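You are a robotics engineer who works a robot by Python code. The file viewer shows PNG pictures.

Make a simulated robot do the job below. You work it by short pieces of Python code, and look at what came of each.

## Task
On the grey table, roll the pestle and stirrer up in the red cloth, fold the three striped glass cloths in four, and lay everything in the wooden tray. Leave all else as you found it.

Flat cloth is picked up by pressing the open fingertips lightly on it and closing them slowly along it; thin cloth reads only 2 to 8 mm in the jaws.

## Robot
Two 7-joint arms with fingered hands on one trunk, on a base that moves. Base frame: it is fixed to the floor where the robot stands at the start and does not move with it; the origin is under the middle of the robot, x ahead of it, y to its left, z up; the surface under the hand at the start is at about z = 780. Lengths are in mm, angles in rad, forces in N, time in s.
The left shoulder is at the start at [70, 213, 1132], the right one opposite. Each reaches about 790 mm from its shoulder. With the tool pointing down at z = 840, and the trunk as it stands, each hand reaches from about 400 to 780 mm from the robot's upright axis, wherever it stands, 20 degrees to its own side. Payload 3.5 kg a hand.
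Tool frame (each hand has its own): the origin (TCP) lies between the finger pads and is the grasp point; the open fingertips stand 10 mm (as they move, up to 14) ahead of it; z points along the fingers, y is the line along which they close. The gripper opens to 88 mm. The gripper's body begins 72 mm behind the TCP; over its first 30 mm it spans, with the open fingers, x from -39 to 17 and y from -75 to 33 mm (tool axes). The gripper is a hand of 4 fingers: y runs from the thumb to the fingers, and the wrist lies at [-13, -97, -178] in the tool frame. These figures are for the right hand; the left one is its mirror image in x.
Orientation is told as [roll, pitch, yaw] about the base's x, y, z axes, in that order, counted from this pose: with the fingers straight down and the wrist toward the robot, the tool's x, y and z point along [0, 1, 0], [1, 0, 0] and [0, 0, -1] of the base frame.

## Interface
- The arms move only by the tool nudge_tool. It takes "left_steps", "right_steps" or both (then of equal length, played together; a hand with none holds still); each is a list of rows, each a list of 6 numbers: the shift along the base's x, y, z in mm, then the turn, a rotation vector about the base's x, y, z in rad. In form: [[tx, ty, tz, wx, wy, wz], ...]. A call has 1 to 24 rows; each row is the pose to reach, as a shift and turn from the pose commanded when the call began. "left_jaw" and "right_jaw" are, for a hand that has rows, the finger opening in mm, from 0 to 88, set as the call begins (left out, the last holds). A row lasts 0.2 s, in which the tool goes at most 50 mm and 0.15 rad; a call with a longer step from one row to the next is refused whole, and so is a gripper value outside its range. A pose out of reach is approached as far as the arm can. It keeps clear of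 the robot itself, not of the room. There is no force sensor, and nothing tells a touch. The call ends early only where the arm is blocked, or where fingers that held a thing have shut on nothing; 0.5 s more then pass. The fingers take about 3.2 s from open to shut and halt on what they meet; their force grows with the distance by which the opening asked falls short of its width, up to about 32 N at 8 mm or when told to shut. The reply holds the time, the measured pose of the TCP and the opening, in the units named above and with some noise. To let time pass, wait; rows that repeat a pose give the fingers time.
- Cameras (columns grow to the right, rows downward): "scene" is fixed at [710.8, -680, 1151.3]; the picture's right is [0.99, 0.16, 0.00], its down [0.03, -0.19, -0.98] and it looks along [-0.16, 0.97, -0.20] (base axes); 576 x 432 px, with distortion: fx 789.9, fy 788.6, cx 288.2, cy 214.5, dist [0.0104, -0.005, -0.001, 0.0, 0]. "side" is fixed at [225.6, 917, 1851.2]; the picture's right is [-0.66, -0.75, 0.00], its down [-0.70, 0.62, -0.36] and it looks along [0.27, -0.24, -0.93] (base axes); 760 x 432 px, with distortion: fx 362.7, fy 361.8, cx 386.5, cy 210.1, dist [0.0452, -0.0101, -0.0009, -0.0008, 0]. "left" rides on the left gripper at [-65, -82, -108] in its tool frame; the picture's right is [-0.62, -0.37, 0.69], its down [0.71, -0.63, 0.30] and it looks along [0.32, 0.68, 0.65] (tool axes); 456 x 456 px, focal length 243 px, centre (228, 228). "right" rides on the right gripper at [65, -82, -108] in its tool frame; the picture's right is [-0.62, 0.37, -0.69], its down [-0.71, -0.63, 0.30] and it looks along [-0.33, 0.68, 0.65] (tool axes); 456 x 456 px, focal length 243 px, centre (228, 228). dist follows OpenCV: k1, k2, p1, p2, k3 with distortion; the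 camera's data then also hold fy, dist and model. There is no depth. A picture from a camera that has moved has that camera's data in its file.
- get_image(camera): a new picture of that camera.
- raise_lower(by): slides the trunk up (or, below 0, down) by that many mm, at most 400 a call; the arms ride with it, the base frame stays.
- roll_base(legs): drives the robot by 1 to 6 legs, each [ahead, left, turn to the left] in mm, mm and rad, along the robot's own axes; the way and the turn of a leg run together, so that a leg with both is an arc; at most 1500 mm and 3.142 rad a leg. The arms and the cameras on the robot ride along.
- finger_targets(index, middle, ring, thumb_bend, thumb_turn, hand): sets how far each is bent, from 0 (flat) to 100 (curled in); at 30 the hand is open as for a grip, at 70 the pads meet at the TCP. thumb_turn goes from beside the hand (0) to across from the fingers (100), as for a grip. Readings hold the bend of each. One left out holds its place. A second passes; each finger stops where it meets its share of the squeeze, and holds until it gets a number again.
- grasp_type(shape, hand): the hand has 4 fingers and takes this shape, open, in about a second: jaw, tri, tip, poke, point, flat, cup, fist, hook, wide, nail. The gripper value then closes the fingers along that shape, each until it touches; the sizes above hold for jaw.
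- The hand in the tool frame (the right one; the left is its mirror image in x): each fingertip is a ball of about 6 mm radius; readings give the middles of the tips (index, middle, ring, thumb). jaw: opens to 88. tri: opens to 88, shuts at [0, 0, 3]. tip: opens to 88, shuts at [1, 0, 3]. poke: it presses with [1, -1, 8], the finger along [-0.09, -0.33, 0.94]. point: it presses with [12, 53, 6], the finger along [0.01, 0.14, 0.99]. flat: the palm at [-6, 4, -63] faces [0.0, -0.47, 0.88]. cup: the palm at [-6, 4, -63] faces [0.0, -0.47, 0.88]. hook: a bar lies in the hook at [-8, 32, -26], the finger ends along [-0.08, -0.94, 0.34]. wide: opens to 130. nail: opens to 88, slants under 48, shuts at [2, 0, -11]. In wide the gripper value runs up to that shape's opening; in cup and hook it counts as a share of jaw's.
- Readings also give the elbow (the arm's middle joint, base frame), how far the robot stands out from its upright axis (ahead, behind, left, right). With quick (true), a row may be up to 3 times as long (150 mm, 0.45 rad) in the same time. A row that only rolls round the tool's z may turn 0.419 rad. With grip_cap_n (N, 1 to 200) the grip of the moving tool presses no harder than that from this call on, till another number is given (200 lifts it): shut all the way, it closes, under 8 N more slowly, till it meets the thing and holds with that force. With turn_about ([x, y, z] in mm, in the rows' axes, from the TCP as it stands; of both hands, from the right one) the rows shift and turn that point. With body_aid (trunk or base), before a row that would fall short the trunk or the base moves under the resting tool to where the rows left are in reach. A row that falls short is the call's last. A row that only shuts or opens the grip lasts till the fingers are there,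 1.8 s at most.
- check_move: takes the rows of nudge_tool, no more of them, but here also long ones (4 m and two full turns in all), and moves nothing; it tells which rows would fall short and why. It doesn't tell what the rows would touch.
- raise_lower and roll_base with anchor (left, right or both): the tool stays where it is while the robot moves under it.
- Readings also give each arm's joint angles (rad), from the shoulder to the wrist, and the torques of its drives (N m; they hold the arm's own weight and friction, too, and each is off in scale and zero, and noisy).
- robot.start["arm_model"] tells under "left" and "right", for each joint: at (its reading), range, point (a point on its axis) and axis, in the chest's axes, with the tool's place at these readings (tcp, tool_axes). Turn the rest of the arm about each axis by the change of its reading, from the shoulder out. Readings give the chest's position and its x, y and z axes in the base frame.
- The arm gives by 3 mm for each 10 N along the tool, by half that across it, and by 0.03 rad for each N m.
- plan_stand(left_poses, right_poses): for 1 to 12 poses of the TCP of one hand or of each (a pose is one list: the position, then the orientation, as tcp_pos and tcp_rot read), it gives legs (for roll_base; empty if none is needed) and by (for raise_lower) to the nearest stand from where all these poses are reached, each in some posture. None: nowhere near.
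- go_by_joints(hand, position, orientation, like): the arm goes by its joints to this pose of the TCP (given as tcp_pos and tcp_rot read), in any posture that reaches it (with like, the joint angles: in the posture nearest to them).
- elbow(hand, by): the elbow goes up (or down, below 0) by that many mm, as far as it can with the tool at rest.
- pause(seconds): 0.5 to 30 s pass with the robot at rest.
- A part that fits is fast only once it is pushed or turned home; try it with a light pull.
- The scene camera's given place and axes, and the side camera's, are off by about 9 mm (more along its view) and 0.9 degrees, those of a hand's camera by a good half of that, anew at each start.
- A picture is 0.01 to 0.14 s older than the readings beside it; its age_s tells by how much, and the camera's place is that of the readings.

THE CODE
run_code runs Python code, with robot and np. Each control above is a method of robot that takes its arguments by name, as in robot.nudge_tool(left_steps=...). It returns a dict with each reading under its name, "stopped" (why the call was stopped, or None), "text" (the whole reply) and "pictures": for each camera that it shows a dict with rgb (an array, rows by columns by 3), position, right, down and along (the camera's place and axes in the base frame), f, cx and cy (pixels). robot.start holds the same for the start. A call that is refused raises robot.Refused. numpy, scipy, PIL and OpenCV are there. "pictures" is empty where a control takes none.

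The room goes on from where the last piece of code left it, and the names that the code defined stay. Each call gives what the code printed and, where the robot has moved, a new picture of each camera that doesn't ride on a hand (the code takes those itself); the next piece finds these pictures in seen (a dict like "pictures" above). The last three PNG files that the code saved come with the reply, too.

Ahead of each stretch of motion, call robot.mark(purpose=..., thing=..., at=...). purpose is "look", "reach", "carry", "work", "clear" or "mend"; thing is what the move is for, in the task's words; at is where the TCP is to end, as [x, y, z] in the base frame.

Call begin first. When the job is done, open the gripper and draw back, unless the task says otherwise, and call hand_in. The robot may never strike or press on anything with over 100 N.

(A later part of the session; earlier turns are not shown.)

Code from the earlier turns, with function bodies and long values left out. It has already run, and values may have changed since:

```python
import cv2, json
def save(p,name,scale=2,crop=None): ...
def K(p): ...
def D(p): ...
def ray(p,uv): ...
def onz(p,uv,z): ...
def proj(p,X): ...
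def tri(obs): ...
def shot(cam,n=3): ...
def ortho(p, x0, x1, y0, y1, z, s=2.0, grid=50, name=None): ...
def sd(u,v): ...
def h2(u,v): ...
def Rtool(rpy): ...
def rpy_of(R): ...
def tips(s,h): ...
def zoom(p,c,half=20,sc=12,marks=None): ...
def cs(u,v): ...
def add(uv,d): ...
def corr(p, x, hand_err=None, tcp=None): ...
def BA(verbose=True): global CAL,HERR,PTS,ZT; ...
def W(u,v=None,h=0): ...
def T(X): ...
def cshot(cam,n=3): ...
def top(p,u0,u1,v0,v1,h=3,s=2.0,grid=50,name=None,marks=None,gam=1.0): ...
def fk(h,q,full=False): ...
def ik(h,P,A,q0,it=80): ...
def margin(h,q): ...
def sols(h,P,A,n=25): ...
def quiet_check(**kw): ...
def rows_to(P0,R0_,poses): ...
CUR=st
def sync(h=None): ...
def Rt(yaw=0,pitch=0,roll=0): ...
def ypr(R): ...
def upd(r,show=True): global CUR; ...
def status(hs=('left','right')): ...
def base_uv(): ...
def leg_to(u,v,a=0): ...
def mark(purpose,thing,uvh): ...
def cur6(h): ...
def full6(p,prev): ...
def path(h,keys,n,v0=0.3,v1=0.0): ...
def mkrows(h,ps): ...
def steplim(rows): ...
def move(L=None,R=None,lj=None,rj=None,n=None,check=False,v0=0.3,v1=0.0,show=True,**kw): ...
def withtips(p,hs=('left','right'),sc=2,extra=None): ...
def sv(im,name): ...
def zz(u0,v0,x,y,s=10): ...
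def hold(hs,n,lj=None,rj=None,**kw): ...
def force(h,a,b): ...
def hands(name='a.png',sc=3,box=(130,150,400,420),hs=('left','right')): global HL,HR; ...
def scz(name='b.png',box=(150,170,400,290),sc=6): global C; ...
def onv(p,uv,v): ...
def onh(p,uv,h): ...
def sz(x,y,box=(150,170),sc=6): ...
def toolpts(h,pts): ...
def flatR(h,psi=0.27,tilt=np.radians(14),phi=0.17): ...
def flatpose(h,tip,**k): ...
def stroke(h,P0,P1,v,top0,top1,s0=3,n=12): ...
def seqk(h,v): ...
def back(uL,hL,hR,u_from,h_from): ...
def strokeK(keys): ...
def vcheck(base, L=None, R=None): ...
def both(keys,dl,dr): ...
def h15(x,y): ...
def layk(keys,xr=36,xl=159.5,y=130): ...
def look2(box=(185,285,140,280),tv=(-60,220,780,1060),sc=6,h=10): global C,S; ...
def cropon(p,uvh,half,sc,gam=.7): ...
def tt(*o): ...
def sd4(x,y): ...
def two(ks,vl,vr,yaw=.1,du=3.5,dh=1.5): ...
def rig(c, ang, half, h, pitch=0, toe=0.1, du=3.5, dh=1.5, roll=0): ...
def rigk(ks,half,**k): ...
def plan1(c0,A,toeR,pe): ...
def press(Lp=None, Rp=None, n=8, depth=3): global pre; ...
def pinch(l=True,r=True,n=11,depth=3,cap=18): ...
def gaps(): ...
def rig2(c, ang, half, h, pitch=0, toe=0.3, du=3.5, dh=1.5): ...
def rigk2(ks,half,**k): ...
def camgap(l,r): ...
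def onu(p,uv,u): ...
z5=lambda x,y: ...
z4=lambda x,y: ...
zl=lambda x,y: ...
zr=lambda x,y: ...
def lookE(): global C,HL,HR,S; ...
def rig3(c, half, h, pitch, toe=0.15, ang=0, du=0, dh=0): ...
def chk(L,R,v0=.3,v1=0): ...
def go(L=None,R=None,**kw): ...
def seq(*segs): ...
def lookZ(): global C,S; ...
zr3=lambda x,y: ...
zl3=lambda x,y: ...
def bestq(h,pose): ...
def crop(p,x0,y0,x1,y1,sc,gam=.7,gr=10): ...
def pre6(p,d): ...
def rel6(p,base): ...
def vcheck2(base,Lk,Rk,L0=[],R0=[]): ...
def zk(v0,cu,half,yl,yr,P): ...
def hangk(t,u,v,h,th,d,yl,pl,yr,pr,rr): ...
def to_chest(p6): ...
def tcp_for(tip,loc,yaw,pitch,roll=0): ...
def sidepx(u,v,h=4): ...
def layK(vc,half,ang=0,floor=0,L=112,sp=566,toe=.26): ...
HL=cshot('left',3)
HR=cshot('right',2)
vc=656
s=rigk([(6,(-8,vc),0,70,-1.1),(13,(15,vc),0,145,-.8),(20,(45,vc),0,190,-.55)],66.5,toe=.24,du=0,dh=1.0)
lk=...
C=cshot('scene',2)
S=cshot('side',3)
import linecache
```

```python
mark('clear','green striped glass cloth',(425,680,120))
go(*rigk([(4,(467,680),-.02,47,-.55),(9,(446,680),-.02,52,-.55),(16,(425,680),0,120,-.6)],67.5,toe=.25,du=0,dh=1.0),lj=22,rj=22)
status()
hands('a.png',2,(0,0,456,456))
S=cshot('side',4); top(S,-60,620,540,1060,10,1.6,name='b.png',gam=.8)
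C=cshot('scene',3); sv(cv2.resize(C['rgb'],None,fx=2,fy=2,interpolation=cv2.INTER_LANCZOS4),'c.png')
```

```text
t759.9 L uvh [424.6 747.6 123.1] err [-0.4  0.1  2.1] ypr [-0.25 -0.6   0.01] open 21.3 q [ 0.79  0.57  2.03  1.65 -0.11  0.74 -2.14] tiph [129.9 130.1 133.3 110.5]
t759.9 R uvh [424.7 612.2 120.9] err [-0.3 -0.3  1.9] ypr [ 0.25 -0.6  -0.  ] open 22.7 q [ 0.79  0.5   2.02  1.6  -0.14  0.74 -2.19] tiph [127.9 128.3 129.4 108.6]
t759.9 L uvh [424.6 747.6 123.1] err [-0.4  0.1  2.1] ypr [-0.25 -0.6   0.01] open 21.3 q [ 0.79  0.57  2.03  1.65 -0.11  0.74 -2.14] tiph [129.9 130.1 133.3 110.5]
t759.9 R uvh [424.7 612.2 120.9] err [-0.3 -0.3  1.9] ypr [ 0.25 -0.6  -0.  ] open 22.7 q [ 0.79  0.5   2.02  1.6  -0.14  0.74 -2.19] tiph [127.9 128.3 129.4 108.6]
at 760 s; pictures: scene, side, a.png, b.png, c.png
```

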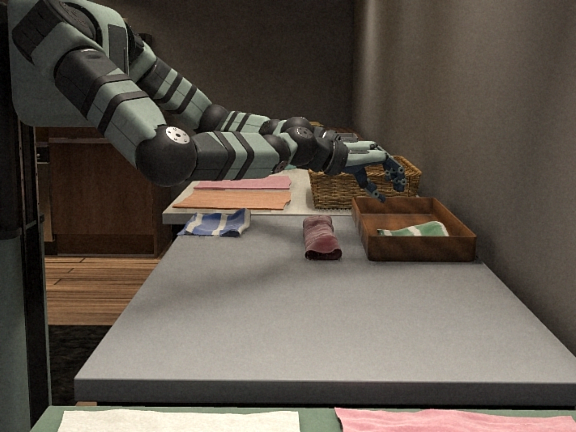

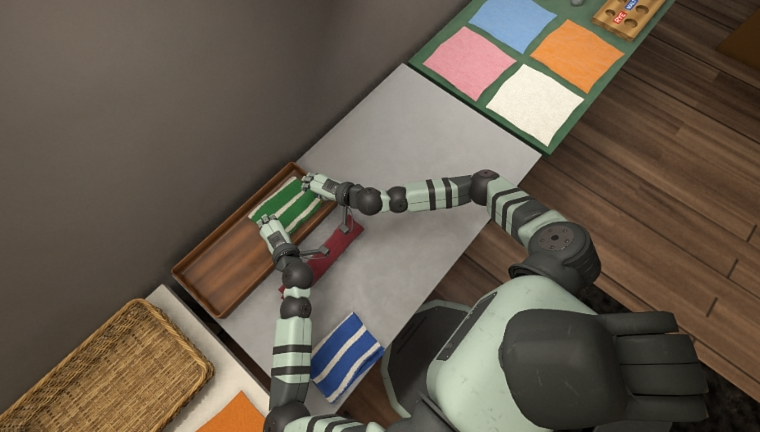

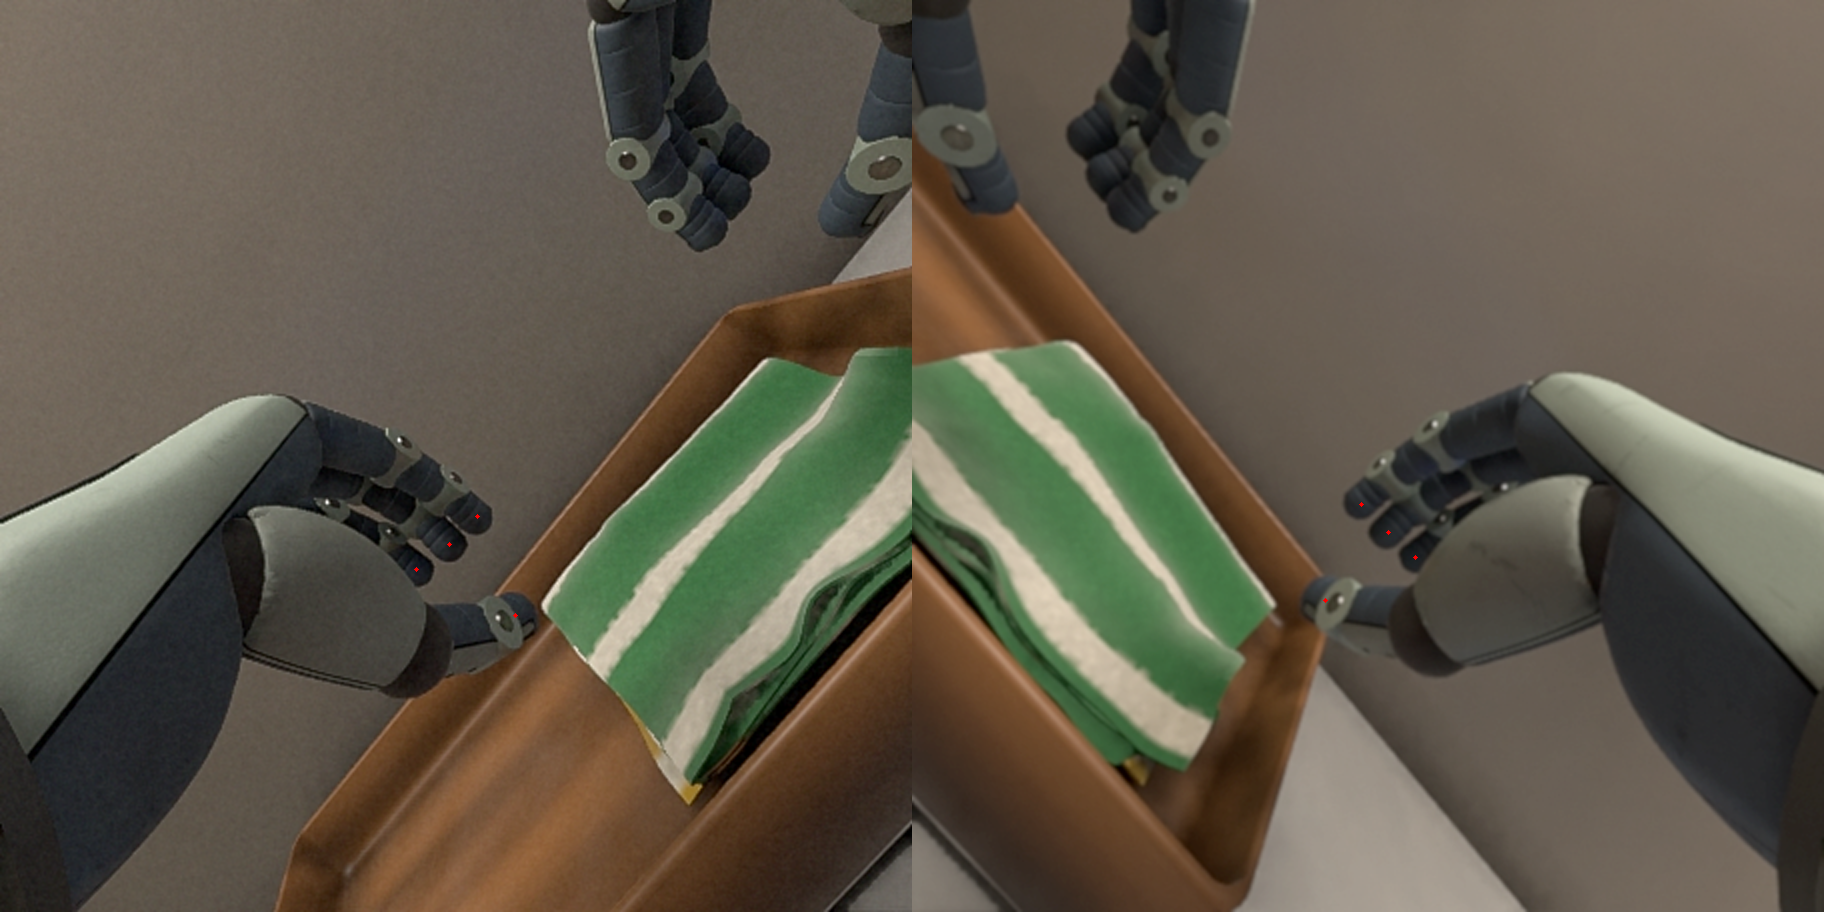

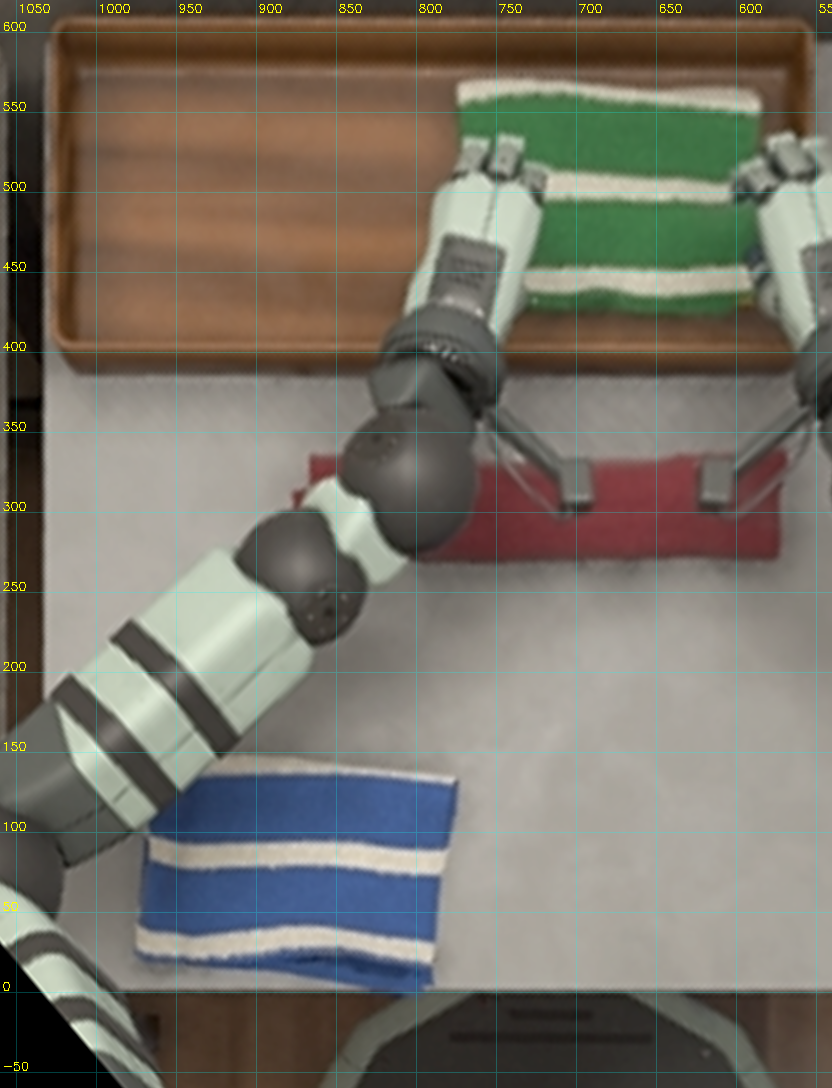

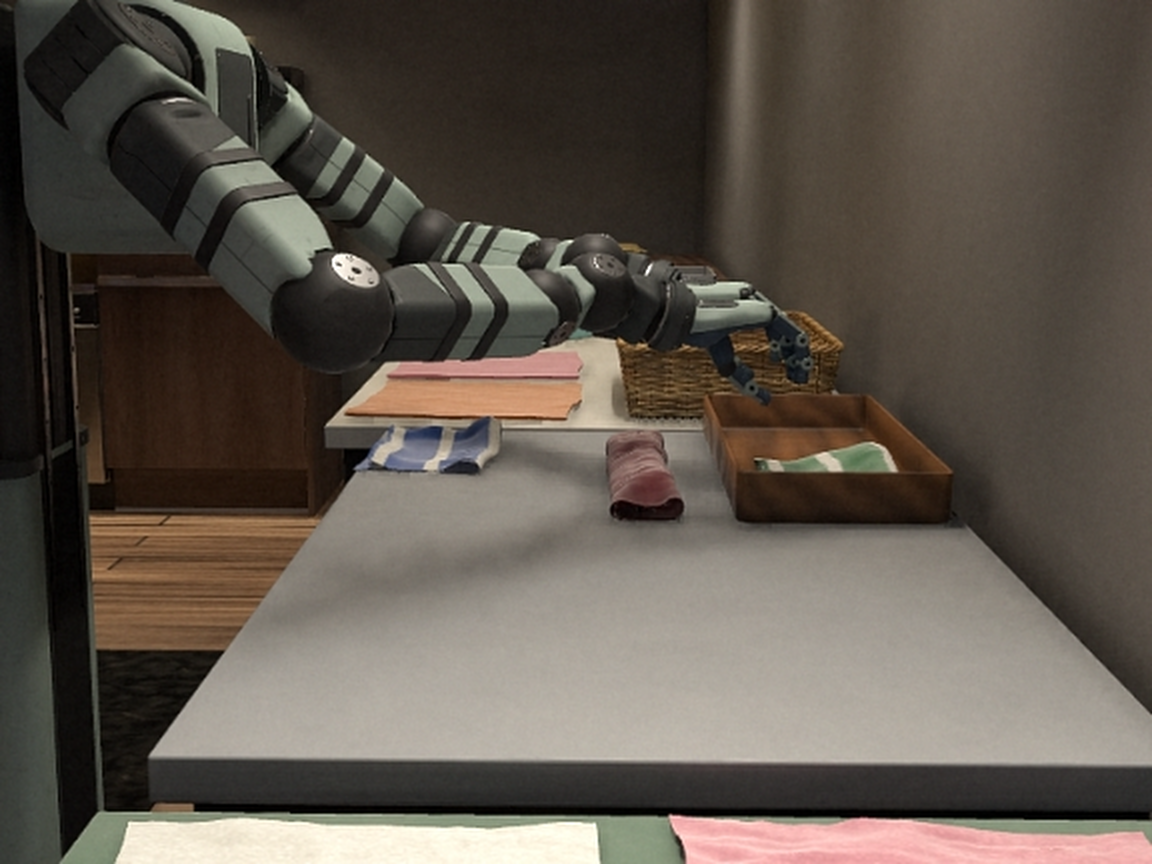

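```python
sv(np.hstack([crop(HL,260,160,456,420,4,.6),crop(HR,0,160,196,420,4,.6)]),'a.png')
ks=sorted([k for k in linecache.cache if k.startswith('code')],key=lambda s:int(s[4:]) if s[4:].isdigit() else 0)
print(ks[-3:])
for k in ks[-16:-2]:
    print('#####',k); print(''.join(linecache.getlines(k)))
```

```text
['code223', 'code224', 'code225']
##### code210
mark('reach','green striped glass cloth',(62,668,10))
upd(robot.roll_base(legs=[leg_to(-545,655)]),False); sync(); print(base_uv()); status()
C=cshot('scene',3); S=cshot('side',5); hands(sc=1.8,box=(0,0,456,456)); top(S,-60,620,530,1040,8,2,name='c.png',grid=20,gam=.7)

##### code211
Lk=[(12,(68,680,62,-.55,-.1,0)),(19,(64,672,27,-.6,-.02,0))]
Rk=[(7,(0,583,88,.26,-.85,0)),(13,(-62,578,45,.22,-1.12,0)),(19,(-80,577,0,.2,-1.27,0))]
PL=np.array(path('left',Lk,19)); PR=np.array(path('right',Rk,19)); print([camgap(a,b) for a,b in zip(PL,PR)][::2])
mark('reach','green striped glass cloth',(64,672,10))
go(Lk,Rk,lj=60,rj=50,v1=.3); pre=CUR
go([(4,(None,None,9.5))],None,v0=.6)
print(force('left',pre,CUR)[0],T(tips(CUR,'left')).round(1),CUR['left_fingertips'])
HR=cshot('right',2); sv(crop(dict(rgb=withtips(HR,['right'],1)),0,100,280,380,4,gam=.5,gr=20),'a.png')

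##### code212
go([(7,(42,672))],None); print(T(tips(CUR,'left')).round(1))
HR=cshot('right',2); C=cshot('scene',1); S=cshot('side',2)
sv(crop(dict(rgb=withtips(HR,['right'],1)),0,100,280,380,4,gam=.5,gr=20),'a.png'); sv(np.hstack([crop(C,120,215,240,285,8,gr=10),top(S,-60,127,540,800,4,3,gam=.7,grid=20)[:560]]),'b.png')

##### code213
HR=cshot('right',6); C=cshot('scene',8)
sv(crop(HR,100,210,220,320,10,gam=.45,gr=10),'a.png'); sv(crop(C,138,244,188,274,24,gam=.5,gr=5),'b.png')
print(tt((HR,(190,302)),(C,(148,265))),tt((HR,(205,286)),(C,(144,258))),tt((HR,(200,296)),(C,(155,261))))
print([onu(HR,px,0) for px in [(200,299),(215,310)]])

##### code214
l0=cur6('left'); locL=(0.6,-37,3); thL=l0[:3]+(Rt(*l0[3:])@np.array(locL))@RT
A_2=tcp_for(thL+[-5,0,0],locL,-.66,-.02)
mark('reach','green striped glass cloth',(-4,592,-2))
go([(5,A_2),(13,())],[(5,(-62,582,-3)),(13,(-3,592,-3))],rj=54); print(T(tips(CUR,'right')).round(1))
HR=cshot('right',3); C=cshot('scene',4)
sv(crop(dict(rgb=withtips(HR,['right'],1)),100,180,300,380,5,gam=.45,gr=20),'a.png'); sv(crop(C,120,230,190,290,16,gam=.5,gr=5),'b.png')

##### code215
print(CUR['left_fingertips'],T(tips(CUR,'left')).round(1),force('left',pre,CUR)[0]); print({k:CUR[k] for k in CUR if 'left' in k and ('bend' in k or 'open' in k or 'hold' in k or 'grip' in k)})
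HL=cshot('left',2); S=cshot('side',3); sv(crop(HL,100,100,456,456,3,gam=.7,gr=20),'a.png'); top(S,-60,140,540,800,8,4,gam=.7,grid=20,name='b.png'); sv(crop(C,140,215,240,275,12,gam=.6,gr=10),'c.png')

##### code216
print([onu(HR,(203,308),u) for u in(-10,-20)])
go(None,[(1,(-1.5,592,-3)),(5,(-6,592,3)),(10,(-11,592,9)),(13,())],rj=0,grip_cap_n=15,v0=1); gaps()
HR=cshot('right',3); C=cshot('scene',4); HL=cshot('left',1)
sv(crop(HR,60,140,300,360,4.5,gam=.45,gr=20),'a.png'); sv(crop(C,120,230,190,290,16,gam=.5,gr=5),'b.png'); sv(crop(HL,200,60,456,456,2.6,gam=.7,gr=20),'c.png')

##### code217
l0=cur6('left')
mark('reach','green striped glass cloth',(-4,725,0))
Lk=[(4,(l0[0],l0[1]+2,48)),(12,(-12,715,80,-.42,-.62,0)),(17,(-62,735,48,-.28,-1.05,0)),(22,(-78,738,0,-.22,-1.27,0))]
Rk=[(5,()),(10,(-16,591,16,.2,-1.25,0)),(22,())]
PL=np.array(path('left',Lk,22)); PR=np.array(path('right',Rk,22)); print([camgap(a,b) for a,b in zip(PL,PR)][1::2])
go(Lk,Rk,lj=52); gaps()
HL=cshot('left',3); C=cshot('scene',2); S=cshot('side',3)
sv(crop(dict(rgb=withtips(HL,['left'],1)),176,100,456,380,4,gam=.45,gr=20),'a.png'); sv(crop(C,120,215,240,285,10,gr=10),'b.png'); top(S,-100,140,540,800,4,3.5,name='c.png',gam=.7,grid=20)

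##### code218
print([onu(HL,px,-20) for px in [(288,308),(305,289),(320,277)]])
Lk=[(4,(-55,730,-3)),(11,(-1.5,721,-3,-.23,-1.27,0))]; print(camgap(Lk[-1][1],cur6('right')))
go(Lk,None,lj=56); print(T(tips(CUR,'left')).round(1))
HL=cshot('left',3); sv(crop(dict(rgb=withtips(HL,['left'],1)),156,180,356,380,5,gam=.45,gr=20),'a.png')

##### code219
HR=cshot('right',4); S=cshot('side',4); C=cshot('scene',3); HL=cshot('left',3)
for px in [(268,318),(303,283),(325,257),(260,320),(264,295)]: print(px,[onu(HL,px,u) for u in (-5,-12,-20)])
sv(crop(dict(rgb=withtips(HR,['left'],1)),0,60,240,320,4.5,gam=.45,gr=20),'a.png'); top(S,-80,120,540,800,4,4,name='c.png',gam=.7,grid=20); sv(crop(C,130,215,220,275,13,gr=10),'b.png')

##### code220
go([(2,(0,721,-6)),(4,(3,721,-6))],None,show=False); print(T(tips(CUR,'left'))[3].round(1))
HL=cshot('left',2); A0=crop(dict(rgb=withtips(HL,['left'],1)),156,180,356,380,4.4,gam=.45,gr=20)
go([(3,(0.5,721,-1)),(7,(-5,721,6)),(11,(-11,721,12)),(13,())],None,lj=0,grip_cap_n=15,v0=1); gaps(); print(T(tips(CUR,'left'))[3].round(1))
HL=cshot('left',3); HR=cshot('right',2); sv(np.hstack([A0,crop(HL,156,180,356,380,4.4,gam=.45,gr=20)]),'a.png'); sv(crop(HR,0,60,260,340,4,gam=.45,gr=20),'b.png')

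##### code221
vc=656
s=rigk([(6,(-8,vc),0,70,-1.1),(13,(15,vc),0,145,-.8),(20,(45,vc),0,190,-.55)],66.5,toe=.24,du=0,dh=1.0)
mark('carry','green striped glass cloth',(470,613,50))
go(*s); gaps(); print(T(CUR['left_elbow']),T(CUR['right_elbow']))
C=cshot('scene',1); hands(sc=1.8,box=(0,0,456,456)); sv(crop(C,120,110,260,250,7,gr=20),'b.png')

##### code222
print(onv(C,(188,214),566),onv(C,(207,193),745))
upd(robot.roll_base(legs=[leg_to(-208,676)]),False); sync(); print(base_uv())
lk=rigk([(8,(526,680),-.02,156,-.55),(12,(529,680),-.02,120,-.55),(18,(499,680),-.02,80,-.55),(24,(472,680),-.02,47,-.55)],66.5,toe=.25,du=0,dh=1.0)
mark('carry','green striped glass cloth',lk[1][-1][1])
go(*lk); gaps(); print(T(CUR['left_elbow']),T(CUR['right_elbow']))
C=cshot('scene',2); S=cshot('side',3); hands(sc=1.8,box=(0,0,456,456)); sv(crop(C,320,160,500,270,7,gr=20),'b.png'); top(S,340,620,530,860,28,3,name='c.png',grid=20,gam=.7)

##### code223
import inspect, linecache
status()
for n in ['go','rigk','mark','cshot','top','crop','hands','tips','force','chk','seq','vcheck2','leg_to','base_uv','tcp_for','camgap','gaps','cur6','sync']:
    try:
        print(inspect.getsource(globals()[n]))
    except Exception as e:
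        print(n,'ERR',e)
at 760 s; pictures: a.png
```

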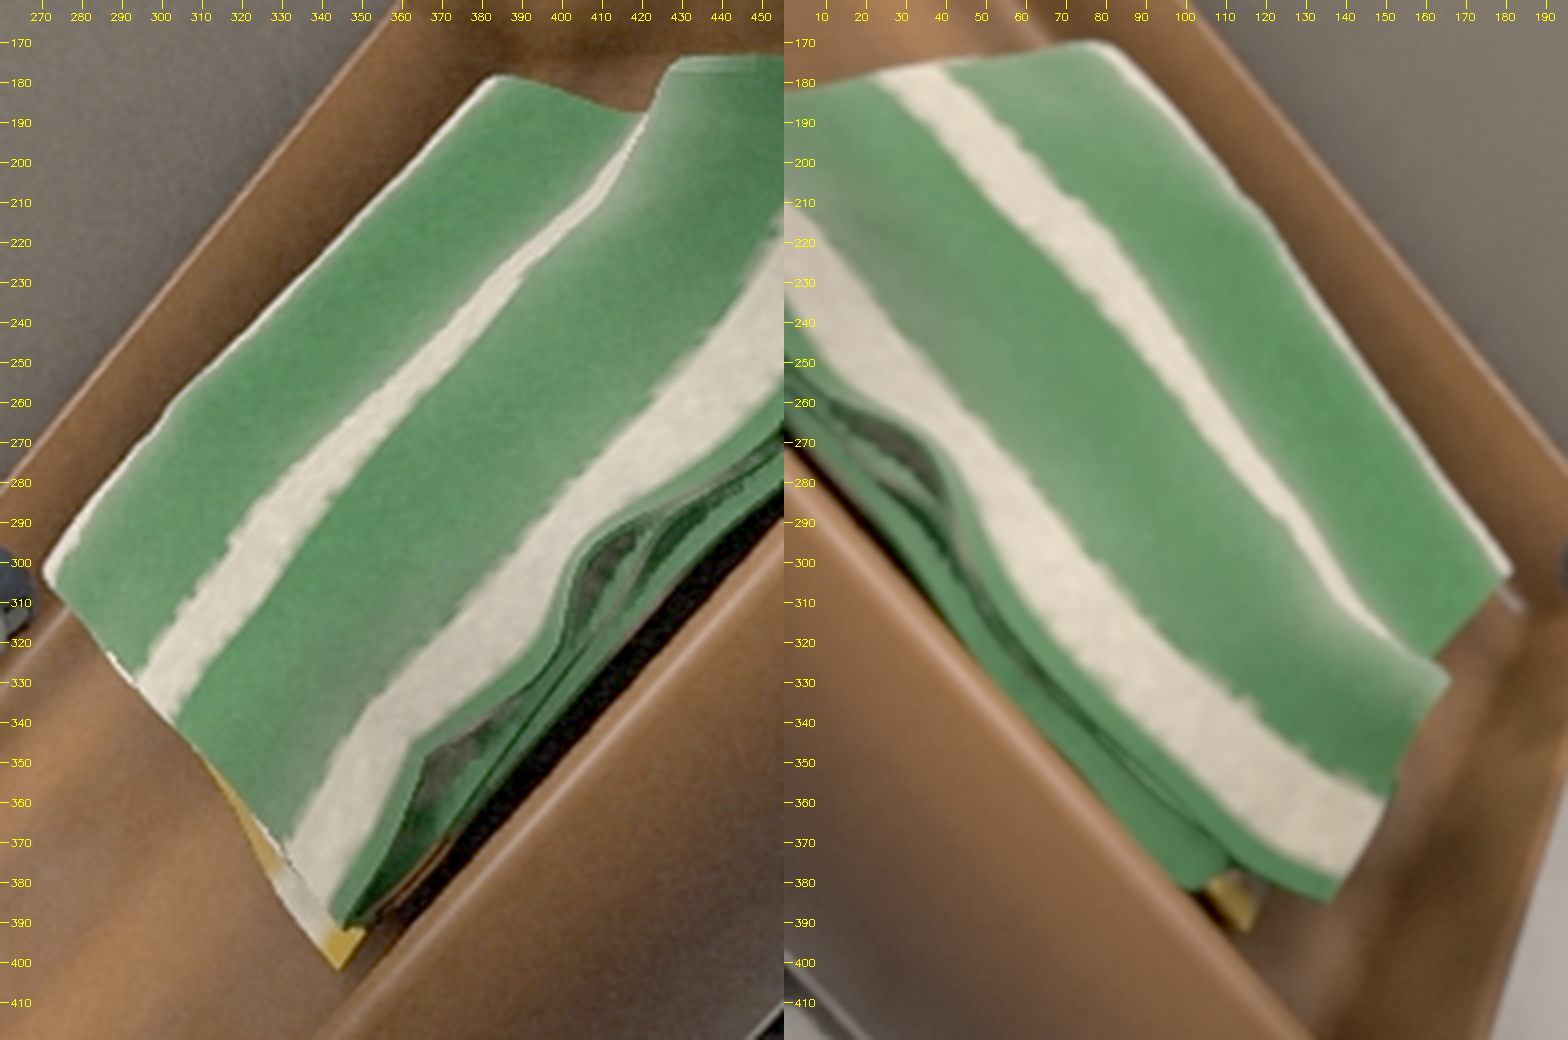

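```python
print(T(CUR['left_elbow']),T(CUR['right_elbow']))
mark('reach','blue striped glass cloth',(62,885,10))
upd(robot.roll_base(legs=[leg_to(-545,875)]),False); sync(); print(base_uv()); status()
C=cshot('scene',5); S=cshot('side',5); hands(sc=1.8,box=(0,0,456,456)); top(S,-60,220,740,1040,8,4,name='c.png',grid=20,gam=.7); sv(crop(C,160,190,270,255,12,gr=10),'b.png')
```

```text
[  49.5013356  1021.11729873  223.4       ] [ 49.93967986 337.64686934 216.6       ]
(array([-540.3,  872.1]), 0.009, 1201.3)
t762.9 L uvh [101.5 957.9 122.6] err [0. 0. 0.] ypr [-0.23 -0.6  -0.  ] open 21.3 q [ 0.77  0.61  2.02  1.74 -0.16  0.78 -2.16] tiph [129.5 129.6 132.7 110. ]
t762.9 R uvh [103.7 821.8 121.6] err [0. 0. 0.] ypr [ 0.27 -0.6   0.  ] open 22.7 q [ 0.78  0.54  2.    1.7  -0.19  0.79 -2.21] tiph [128.5 129.  130.  109.4]
at 763 s; pictures: scene, side, a.png, c.png, b.png
```

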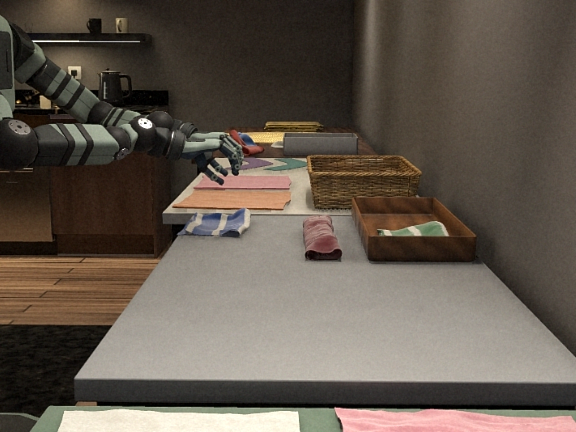

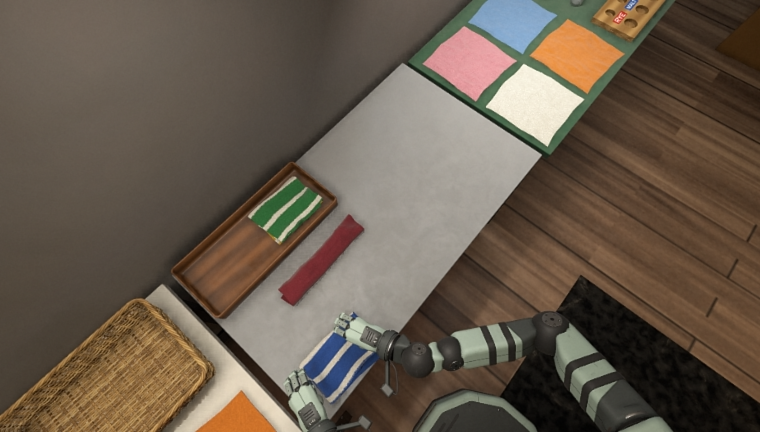

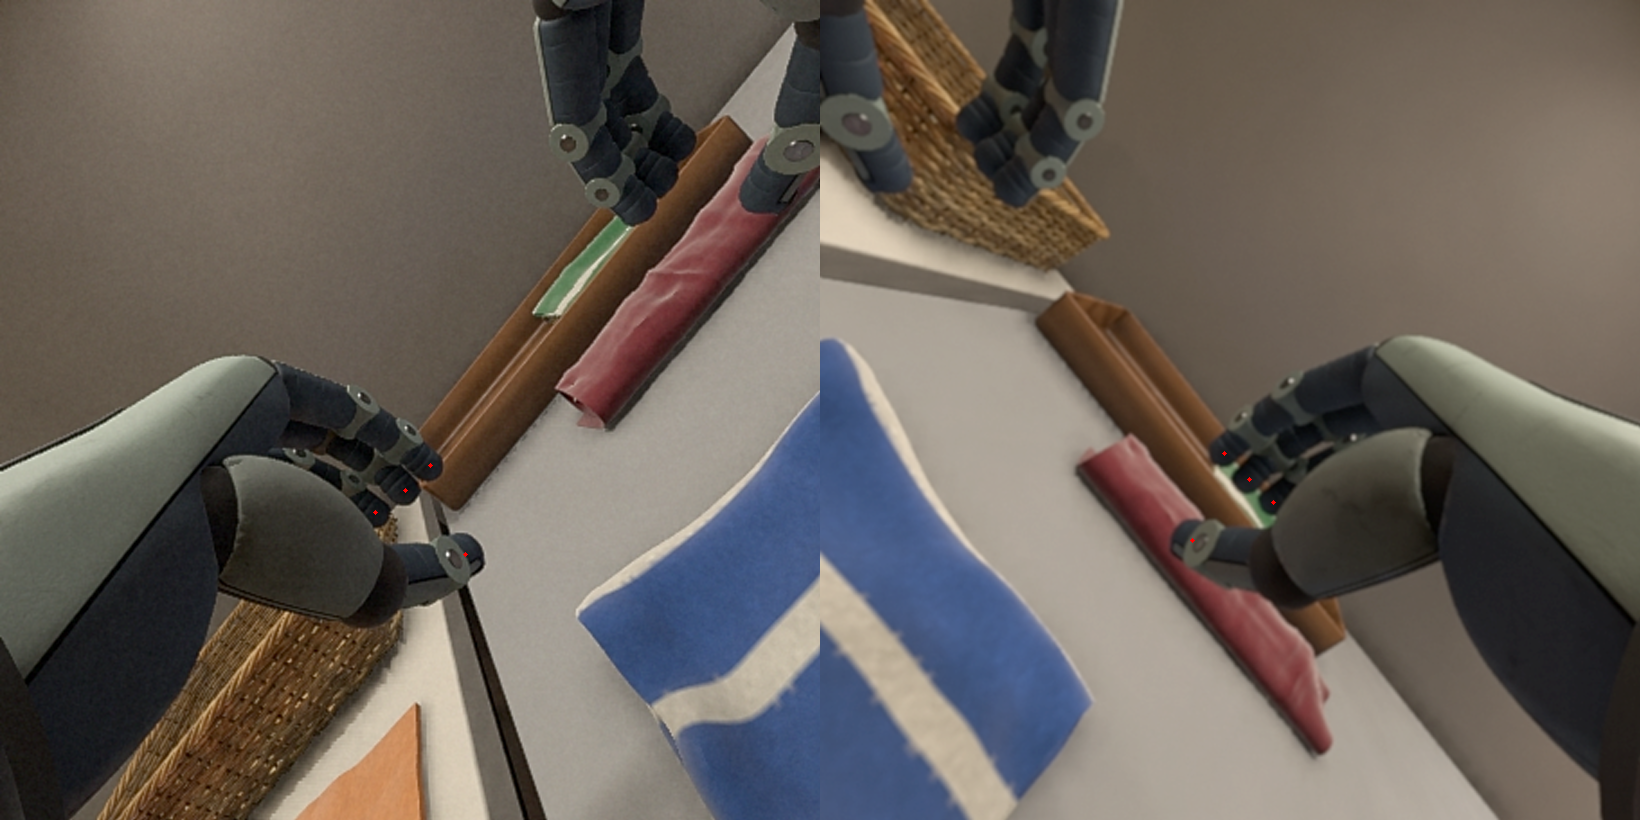

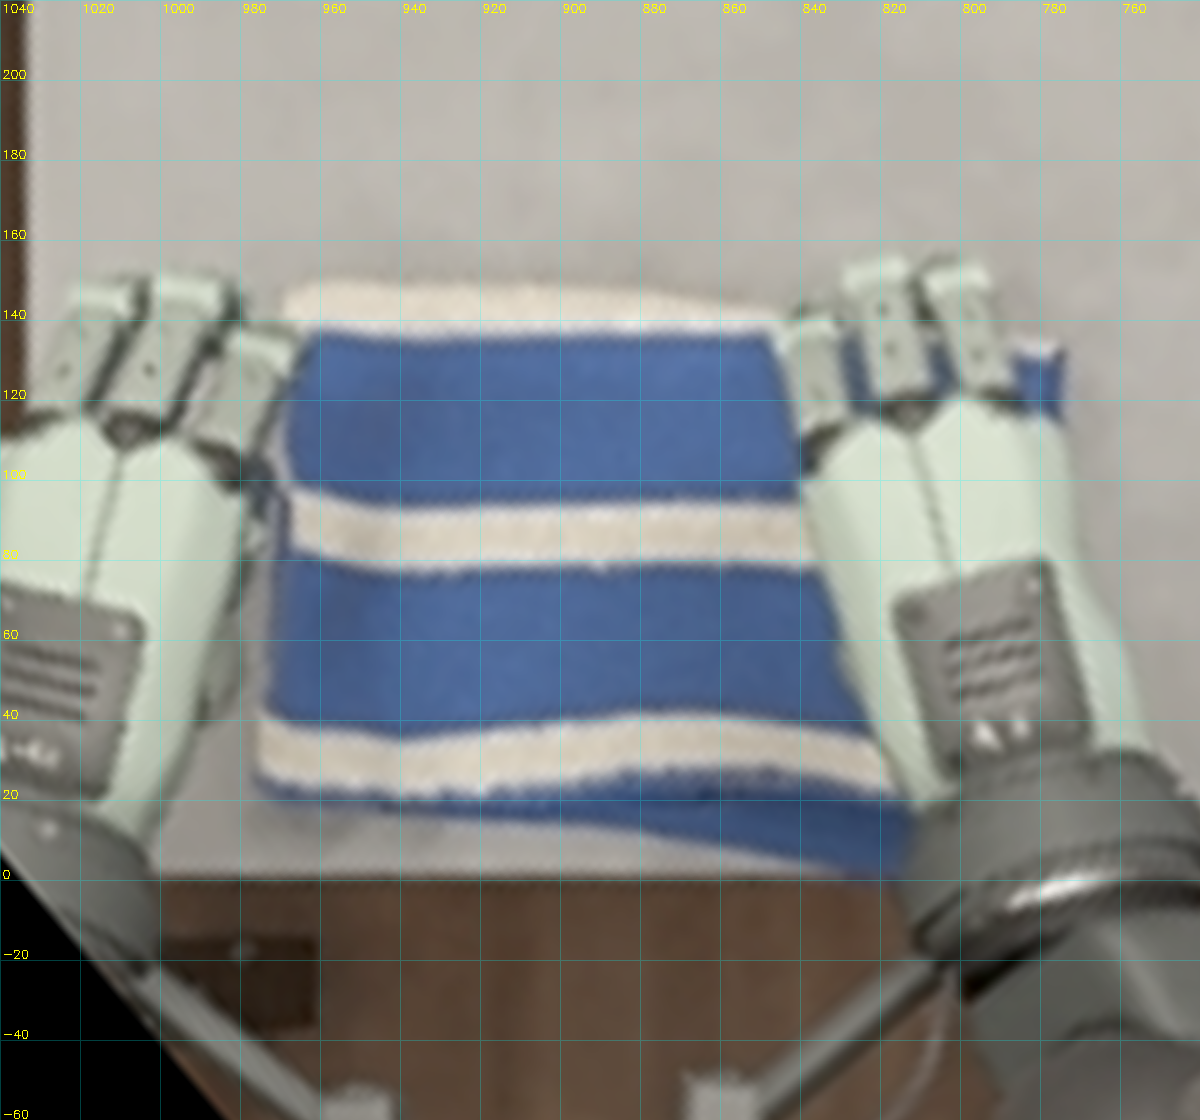

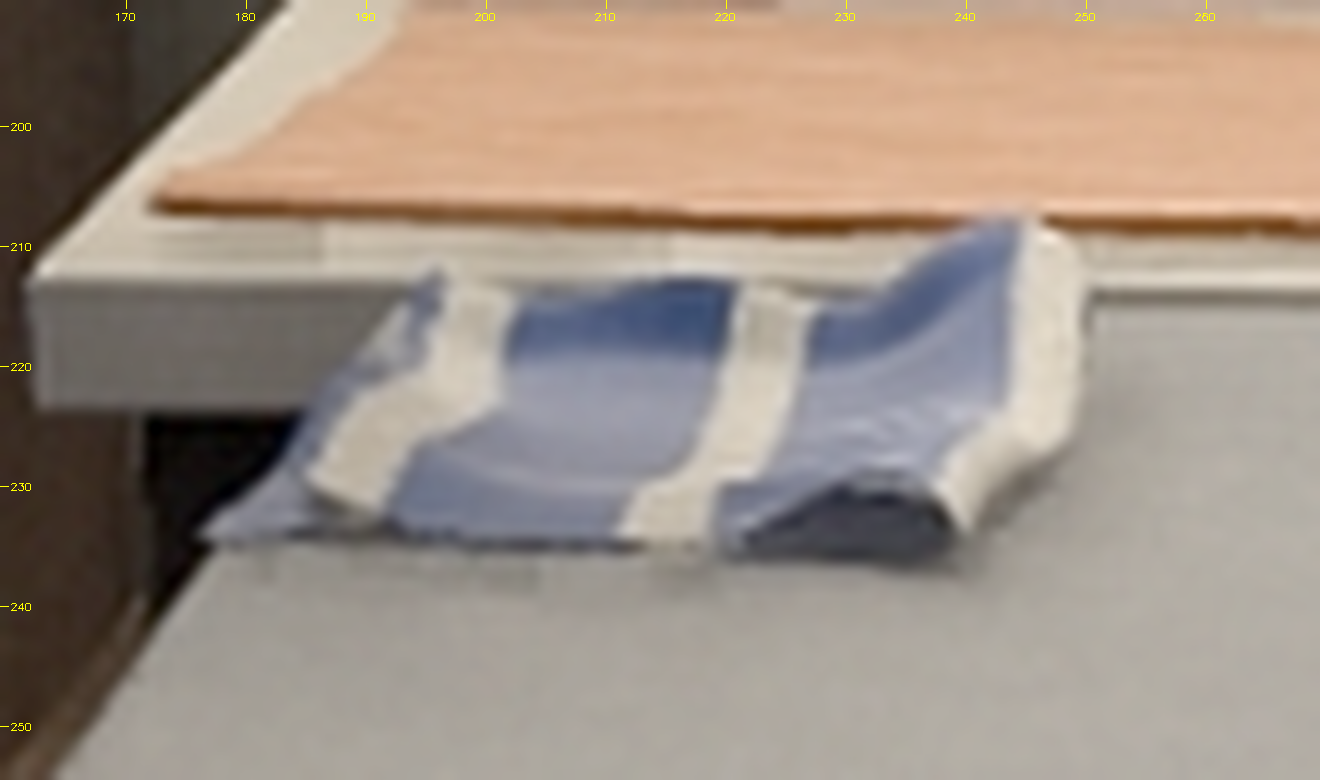

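```python
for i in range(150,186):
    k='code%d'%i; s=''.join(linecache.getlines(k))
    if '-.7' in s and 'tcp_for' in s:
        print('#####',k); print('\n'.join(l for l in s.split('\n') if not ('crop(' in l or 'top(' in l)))
gaps()
```

```text
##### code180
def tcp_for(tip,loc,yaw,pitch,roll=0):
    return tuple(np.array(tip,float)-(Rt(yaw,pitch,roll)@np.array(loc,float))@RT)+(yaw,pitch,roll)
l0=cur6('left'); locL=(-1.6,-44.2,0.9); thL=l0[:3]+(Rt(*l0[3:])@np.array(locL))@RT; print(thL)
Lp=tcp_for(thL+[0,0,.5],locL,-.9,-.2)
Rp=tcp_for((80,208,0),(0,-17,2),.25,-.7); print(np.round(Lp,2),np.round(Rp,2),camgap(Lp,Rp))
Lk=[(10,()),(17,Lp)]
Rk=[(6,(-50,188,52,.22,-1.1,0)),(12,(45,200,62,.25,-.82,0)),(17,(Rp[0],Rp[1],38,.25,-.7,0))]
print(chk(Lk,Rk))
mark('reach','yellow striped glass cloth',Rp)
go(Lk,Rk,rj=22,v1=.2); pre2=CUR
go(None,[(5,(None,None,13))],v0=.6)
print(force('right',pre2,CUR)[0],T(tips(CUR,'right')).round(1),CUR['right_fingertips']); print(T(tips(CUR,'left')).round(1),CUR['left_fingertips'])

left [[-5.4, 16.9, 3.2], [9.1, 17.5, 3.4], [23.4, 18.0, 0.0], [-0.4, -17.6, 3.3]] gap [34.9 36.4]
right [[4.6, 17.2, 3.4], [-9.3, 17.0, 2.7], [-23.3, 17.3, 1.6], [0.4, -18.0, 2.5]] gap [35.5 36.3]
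at 763 s; pictures: none, as the robot has not moved
```

```python
loc=(0,-17.8,3)
Lp=tcp_for((68,940,0),loc,-.25,-.7); Rp=tcp_for((62,812,0),loc,.25,-.7); print(np.round(Lp,2),np.round(Rp,2),camgap(Lp,Rp))
mark('reach','blue striped glass cloth',Rp)
go([(9,(Lp[0],Lp[1],34,-.25,-.7,0))],[(9,(Rp[0],Rp[1],32,.25,-.7,0))],v1=.3,show=False); pre=CUR
go([(4,(None,None,15))],[(4,(None,None,13))],v0=.6)
for h in('left','right'): print(force(h,pre,CUR)[0],T(tips(CUR,h)).round(1)[3],CUR[h+'_fingertips'][3])
hands(sc=3,box=(156,156,456,456))
```

```text
[ 79.32 937.11  13.76  -0.25  -0.7    0.  ] [ 73.32 814.89  13.76   0.25  -0.7    0.  ] 62.0
t767.0 L uvh [ 76.7 937.5  16.8] err [-2.6  0.3  1.8] ypr [-0.24 -0.7  -0.  ] open 23.0 q [ 0.61  0.47  1.82  1.45 -0.59  0.46 -2.34] tiph [25.2 25.4 28.3  8.2]
t767.0 R uvh [ 71.2 815.5  16.4] err [-2.1  0.6  3.4] ypr [ 0.24 -0.7   0.01] open 21.8 q [ 0.61  0.48  1.79  1.47 -0.63  0.47 -2.34] tiph [24.9 25.2 26.2  7.4]
[-2.2  1.4  5.4] [ 68.  939.3   8.2] [-0.3, -12.4, 0.9]
[-0.8 -0.1  6.6] [ 62.6 813.7   7.4] [0.3, -12.5, 1.2]
at 767 s; pictures: scene, side, a.png
```

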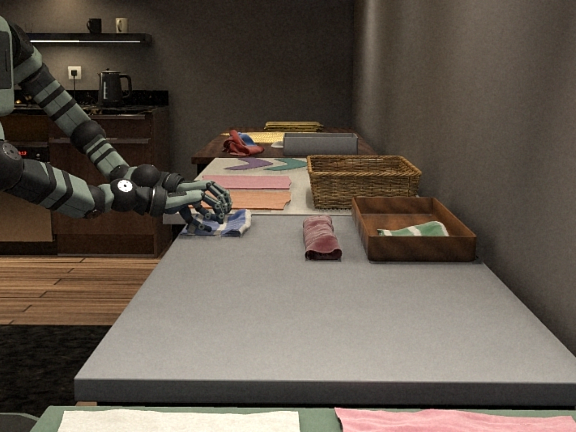

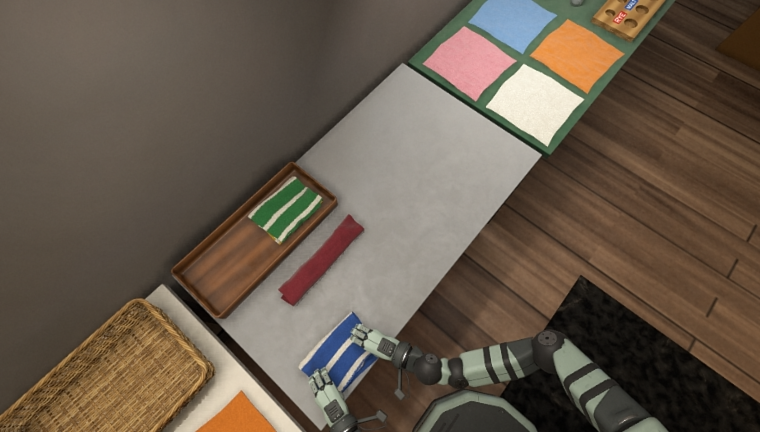

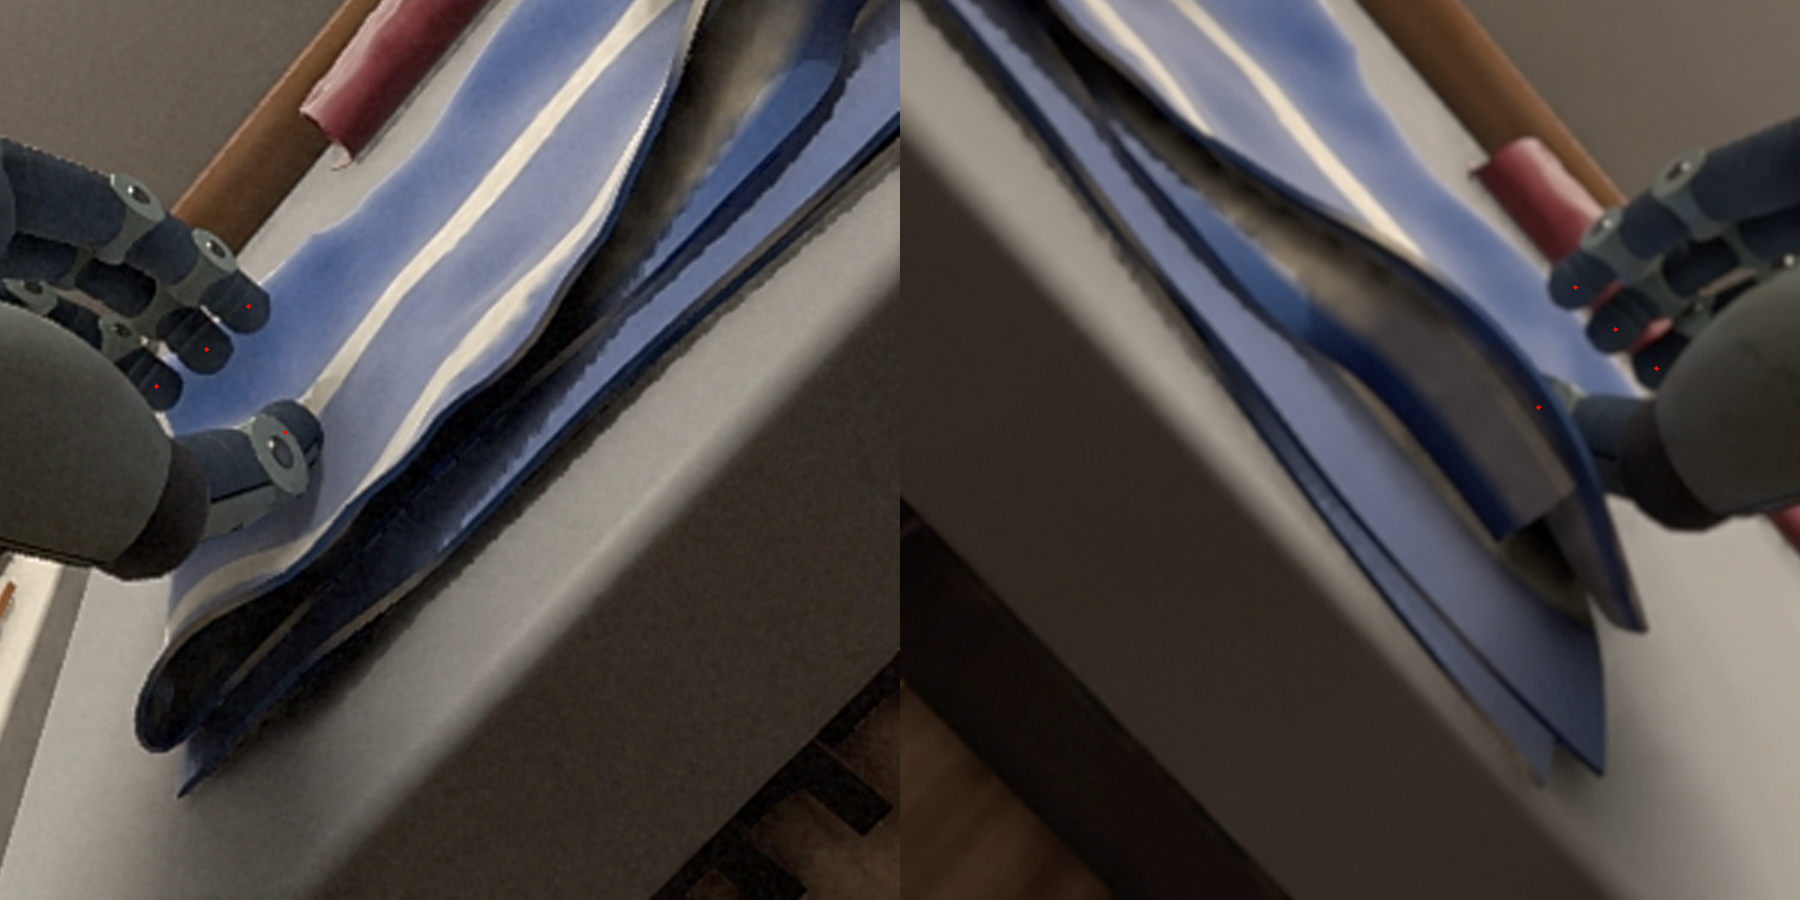

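```python
HR=cshot('right',5); HL=cshot('left',5); C=cshot('scene',8); S=cshot('side',5)
for n,px in [('c1',(248,366)),('c2',(201.7,336)),('c3',(234,414)),('c4',(214,417.7))]:
    print(n,[onh(HR,px,h) for h in (1,4,8,12)])
sv(np.hstack([crop(HL,300,80,456,300,4.5,.55),crop(HR,100,220,270,440,4.5,.55)]),'a.png'); sv(crop(C,165,200,235,245,18,gr=5),'b.png'); top(S,-40,120,760,1000,4,5,name='c.png',grid=20,gam=.7)
```

```text
c1 [array([ 43.8, 776.5,   1. ]), array([ 36.1, 781.1,   4. ]), array([ 25.9, 787.3,   8. ]), array([ 15.6, 793.4,  12. ])]
c2 [array([ 27.5, 810.1,   1. ]), array([ 20.9, 812.5,   4. ]), array([ 12. , 815.6,   8. ]), array([  3.2, 818.8,  12. ])]
c3 [array([  4.9, 789.3,   1. ]), array([ -0.2, 793.1,   4. ]), array([ -7. , 798.1,   8. ]), array([-13.9, 803.1,  12. ])]
c4 [array([ -4.4, 799.2,   1. ]), array([ -8.9, 802.3,   4. ]), array([-15. , 806.5,   8. ]), array([-21. , 810.6,  12. ])]
at 767 s; pictures: a.png, b.png, c.png
```

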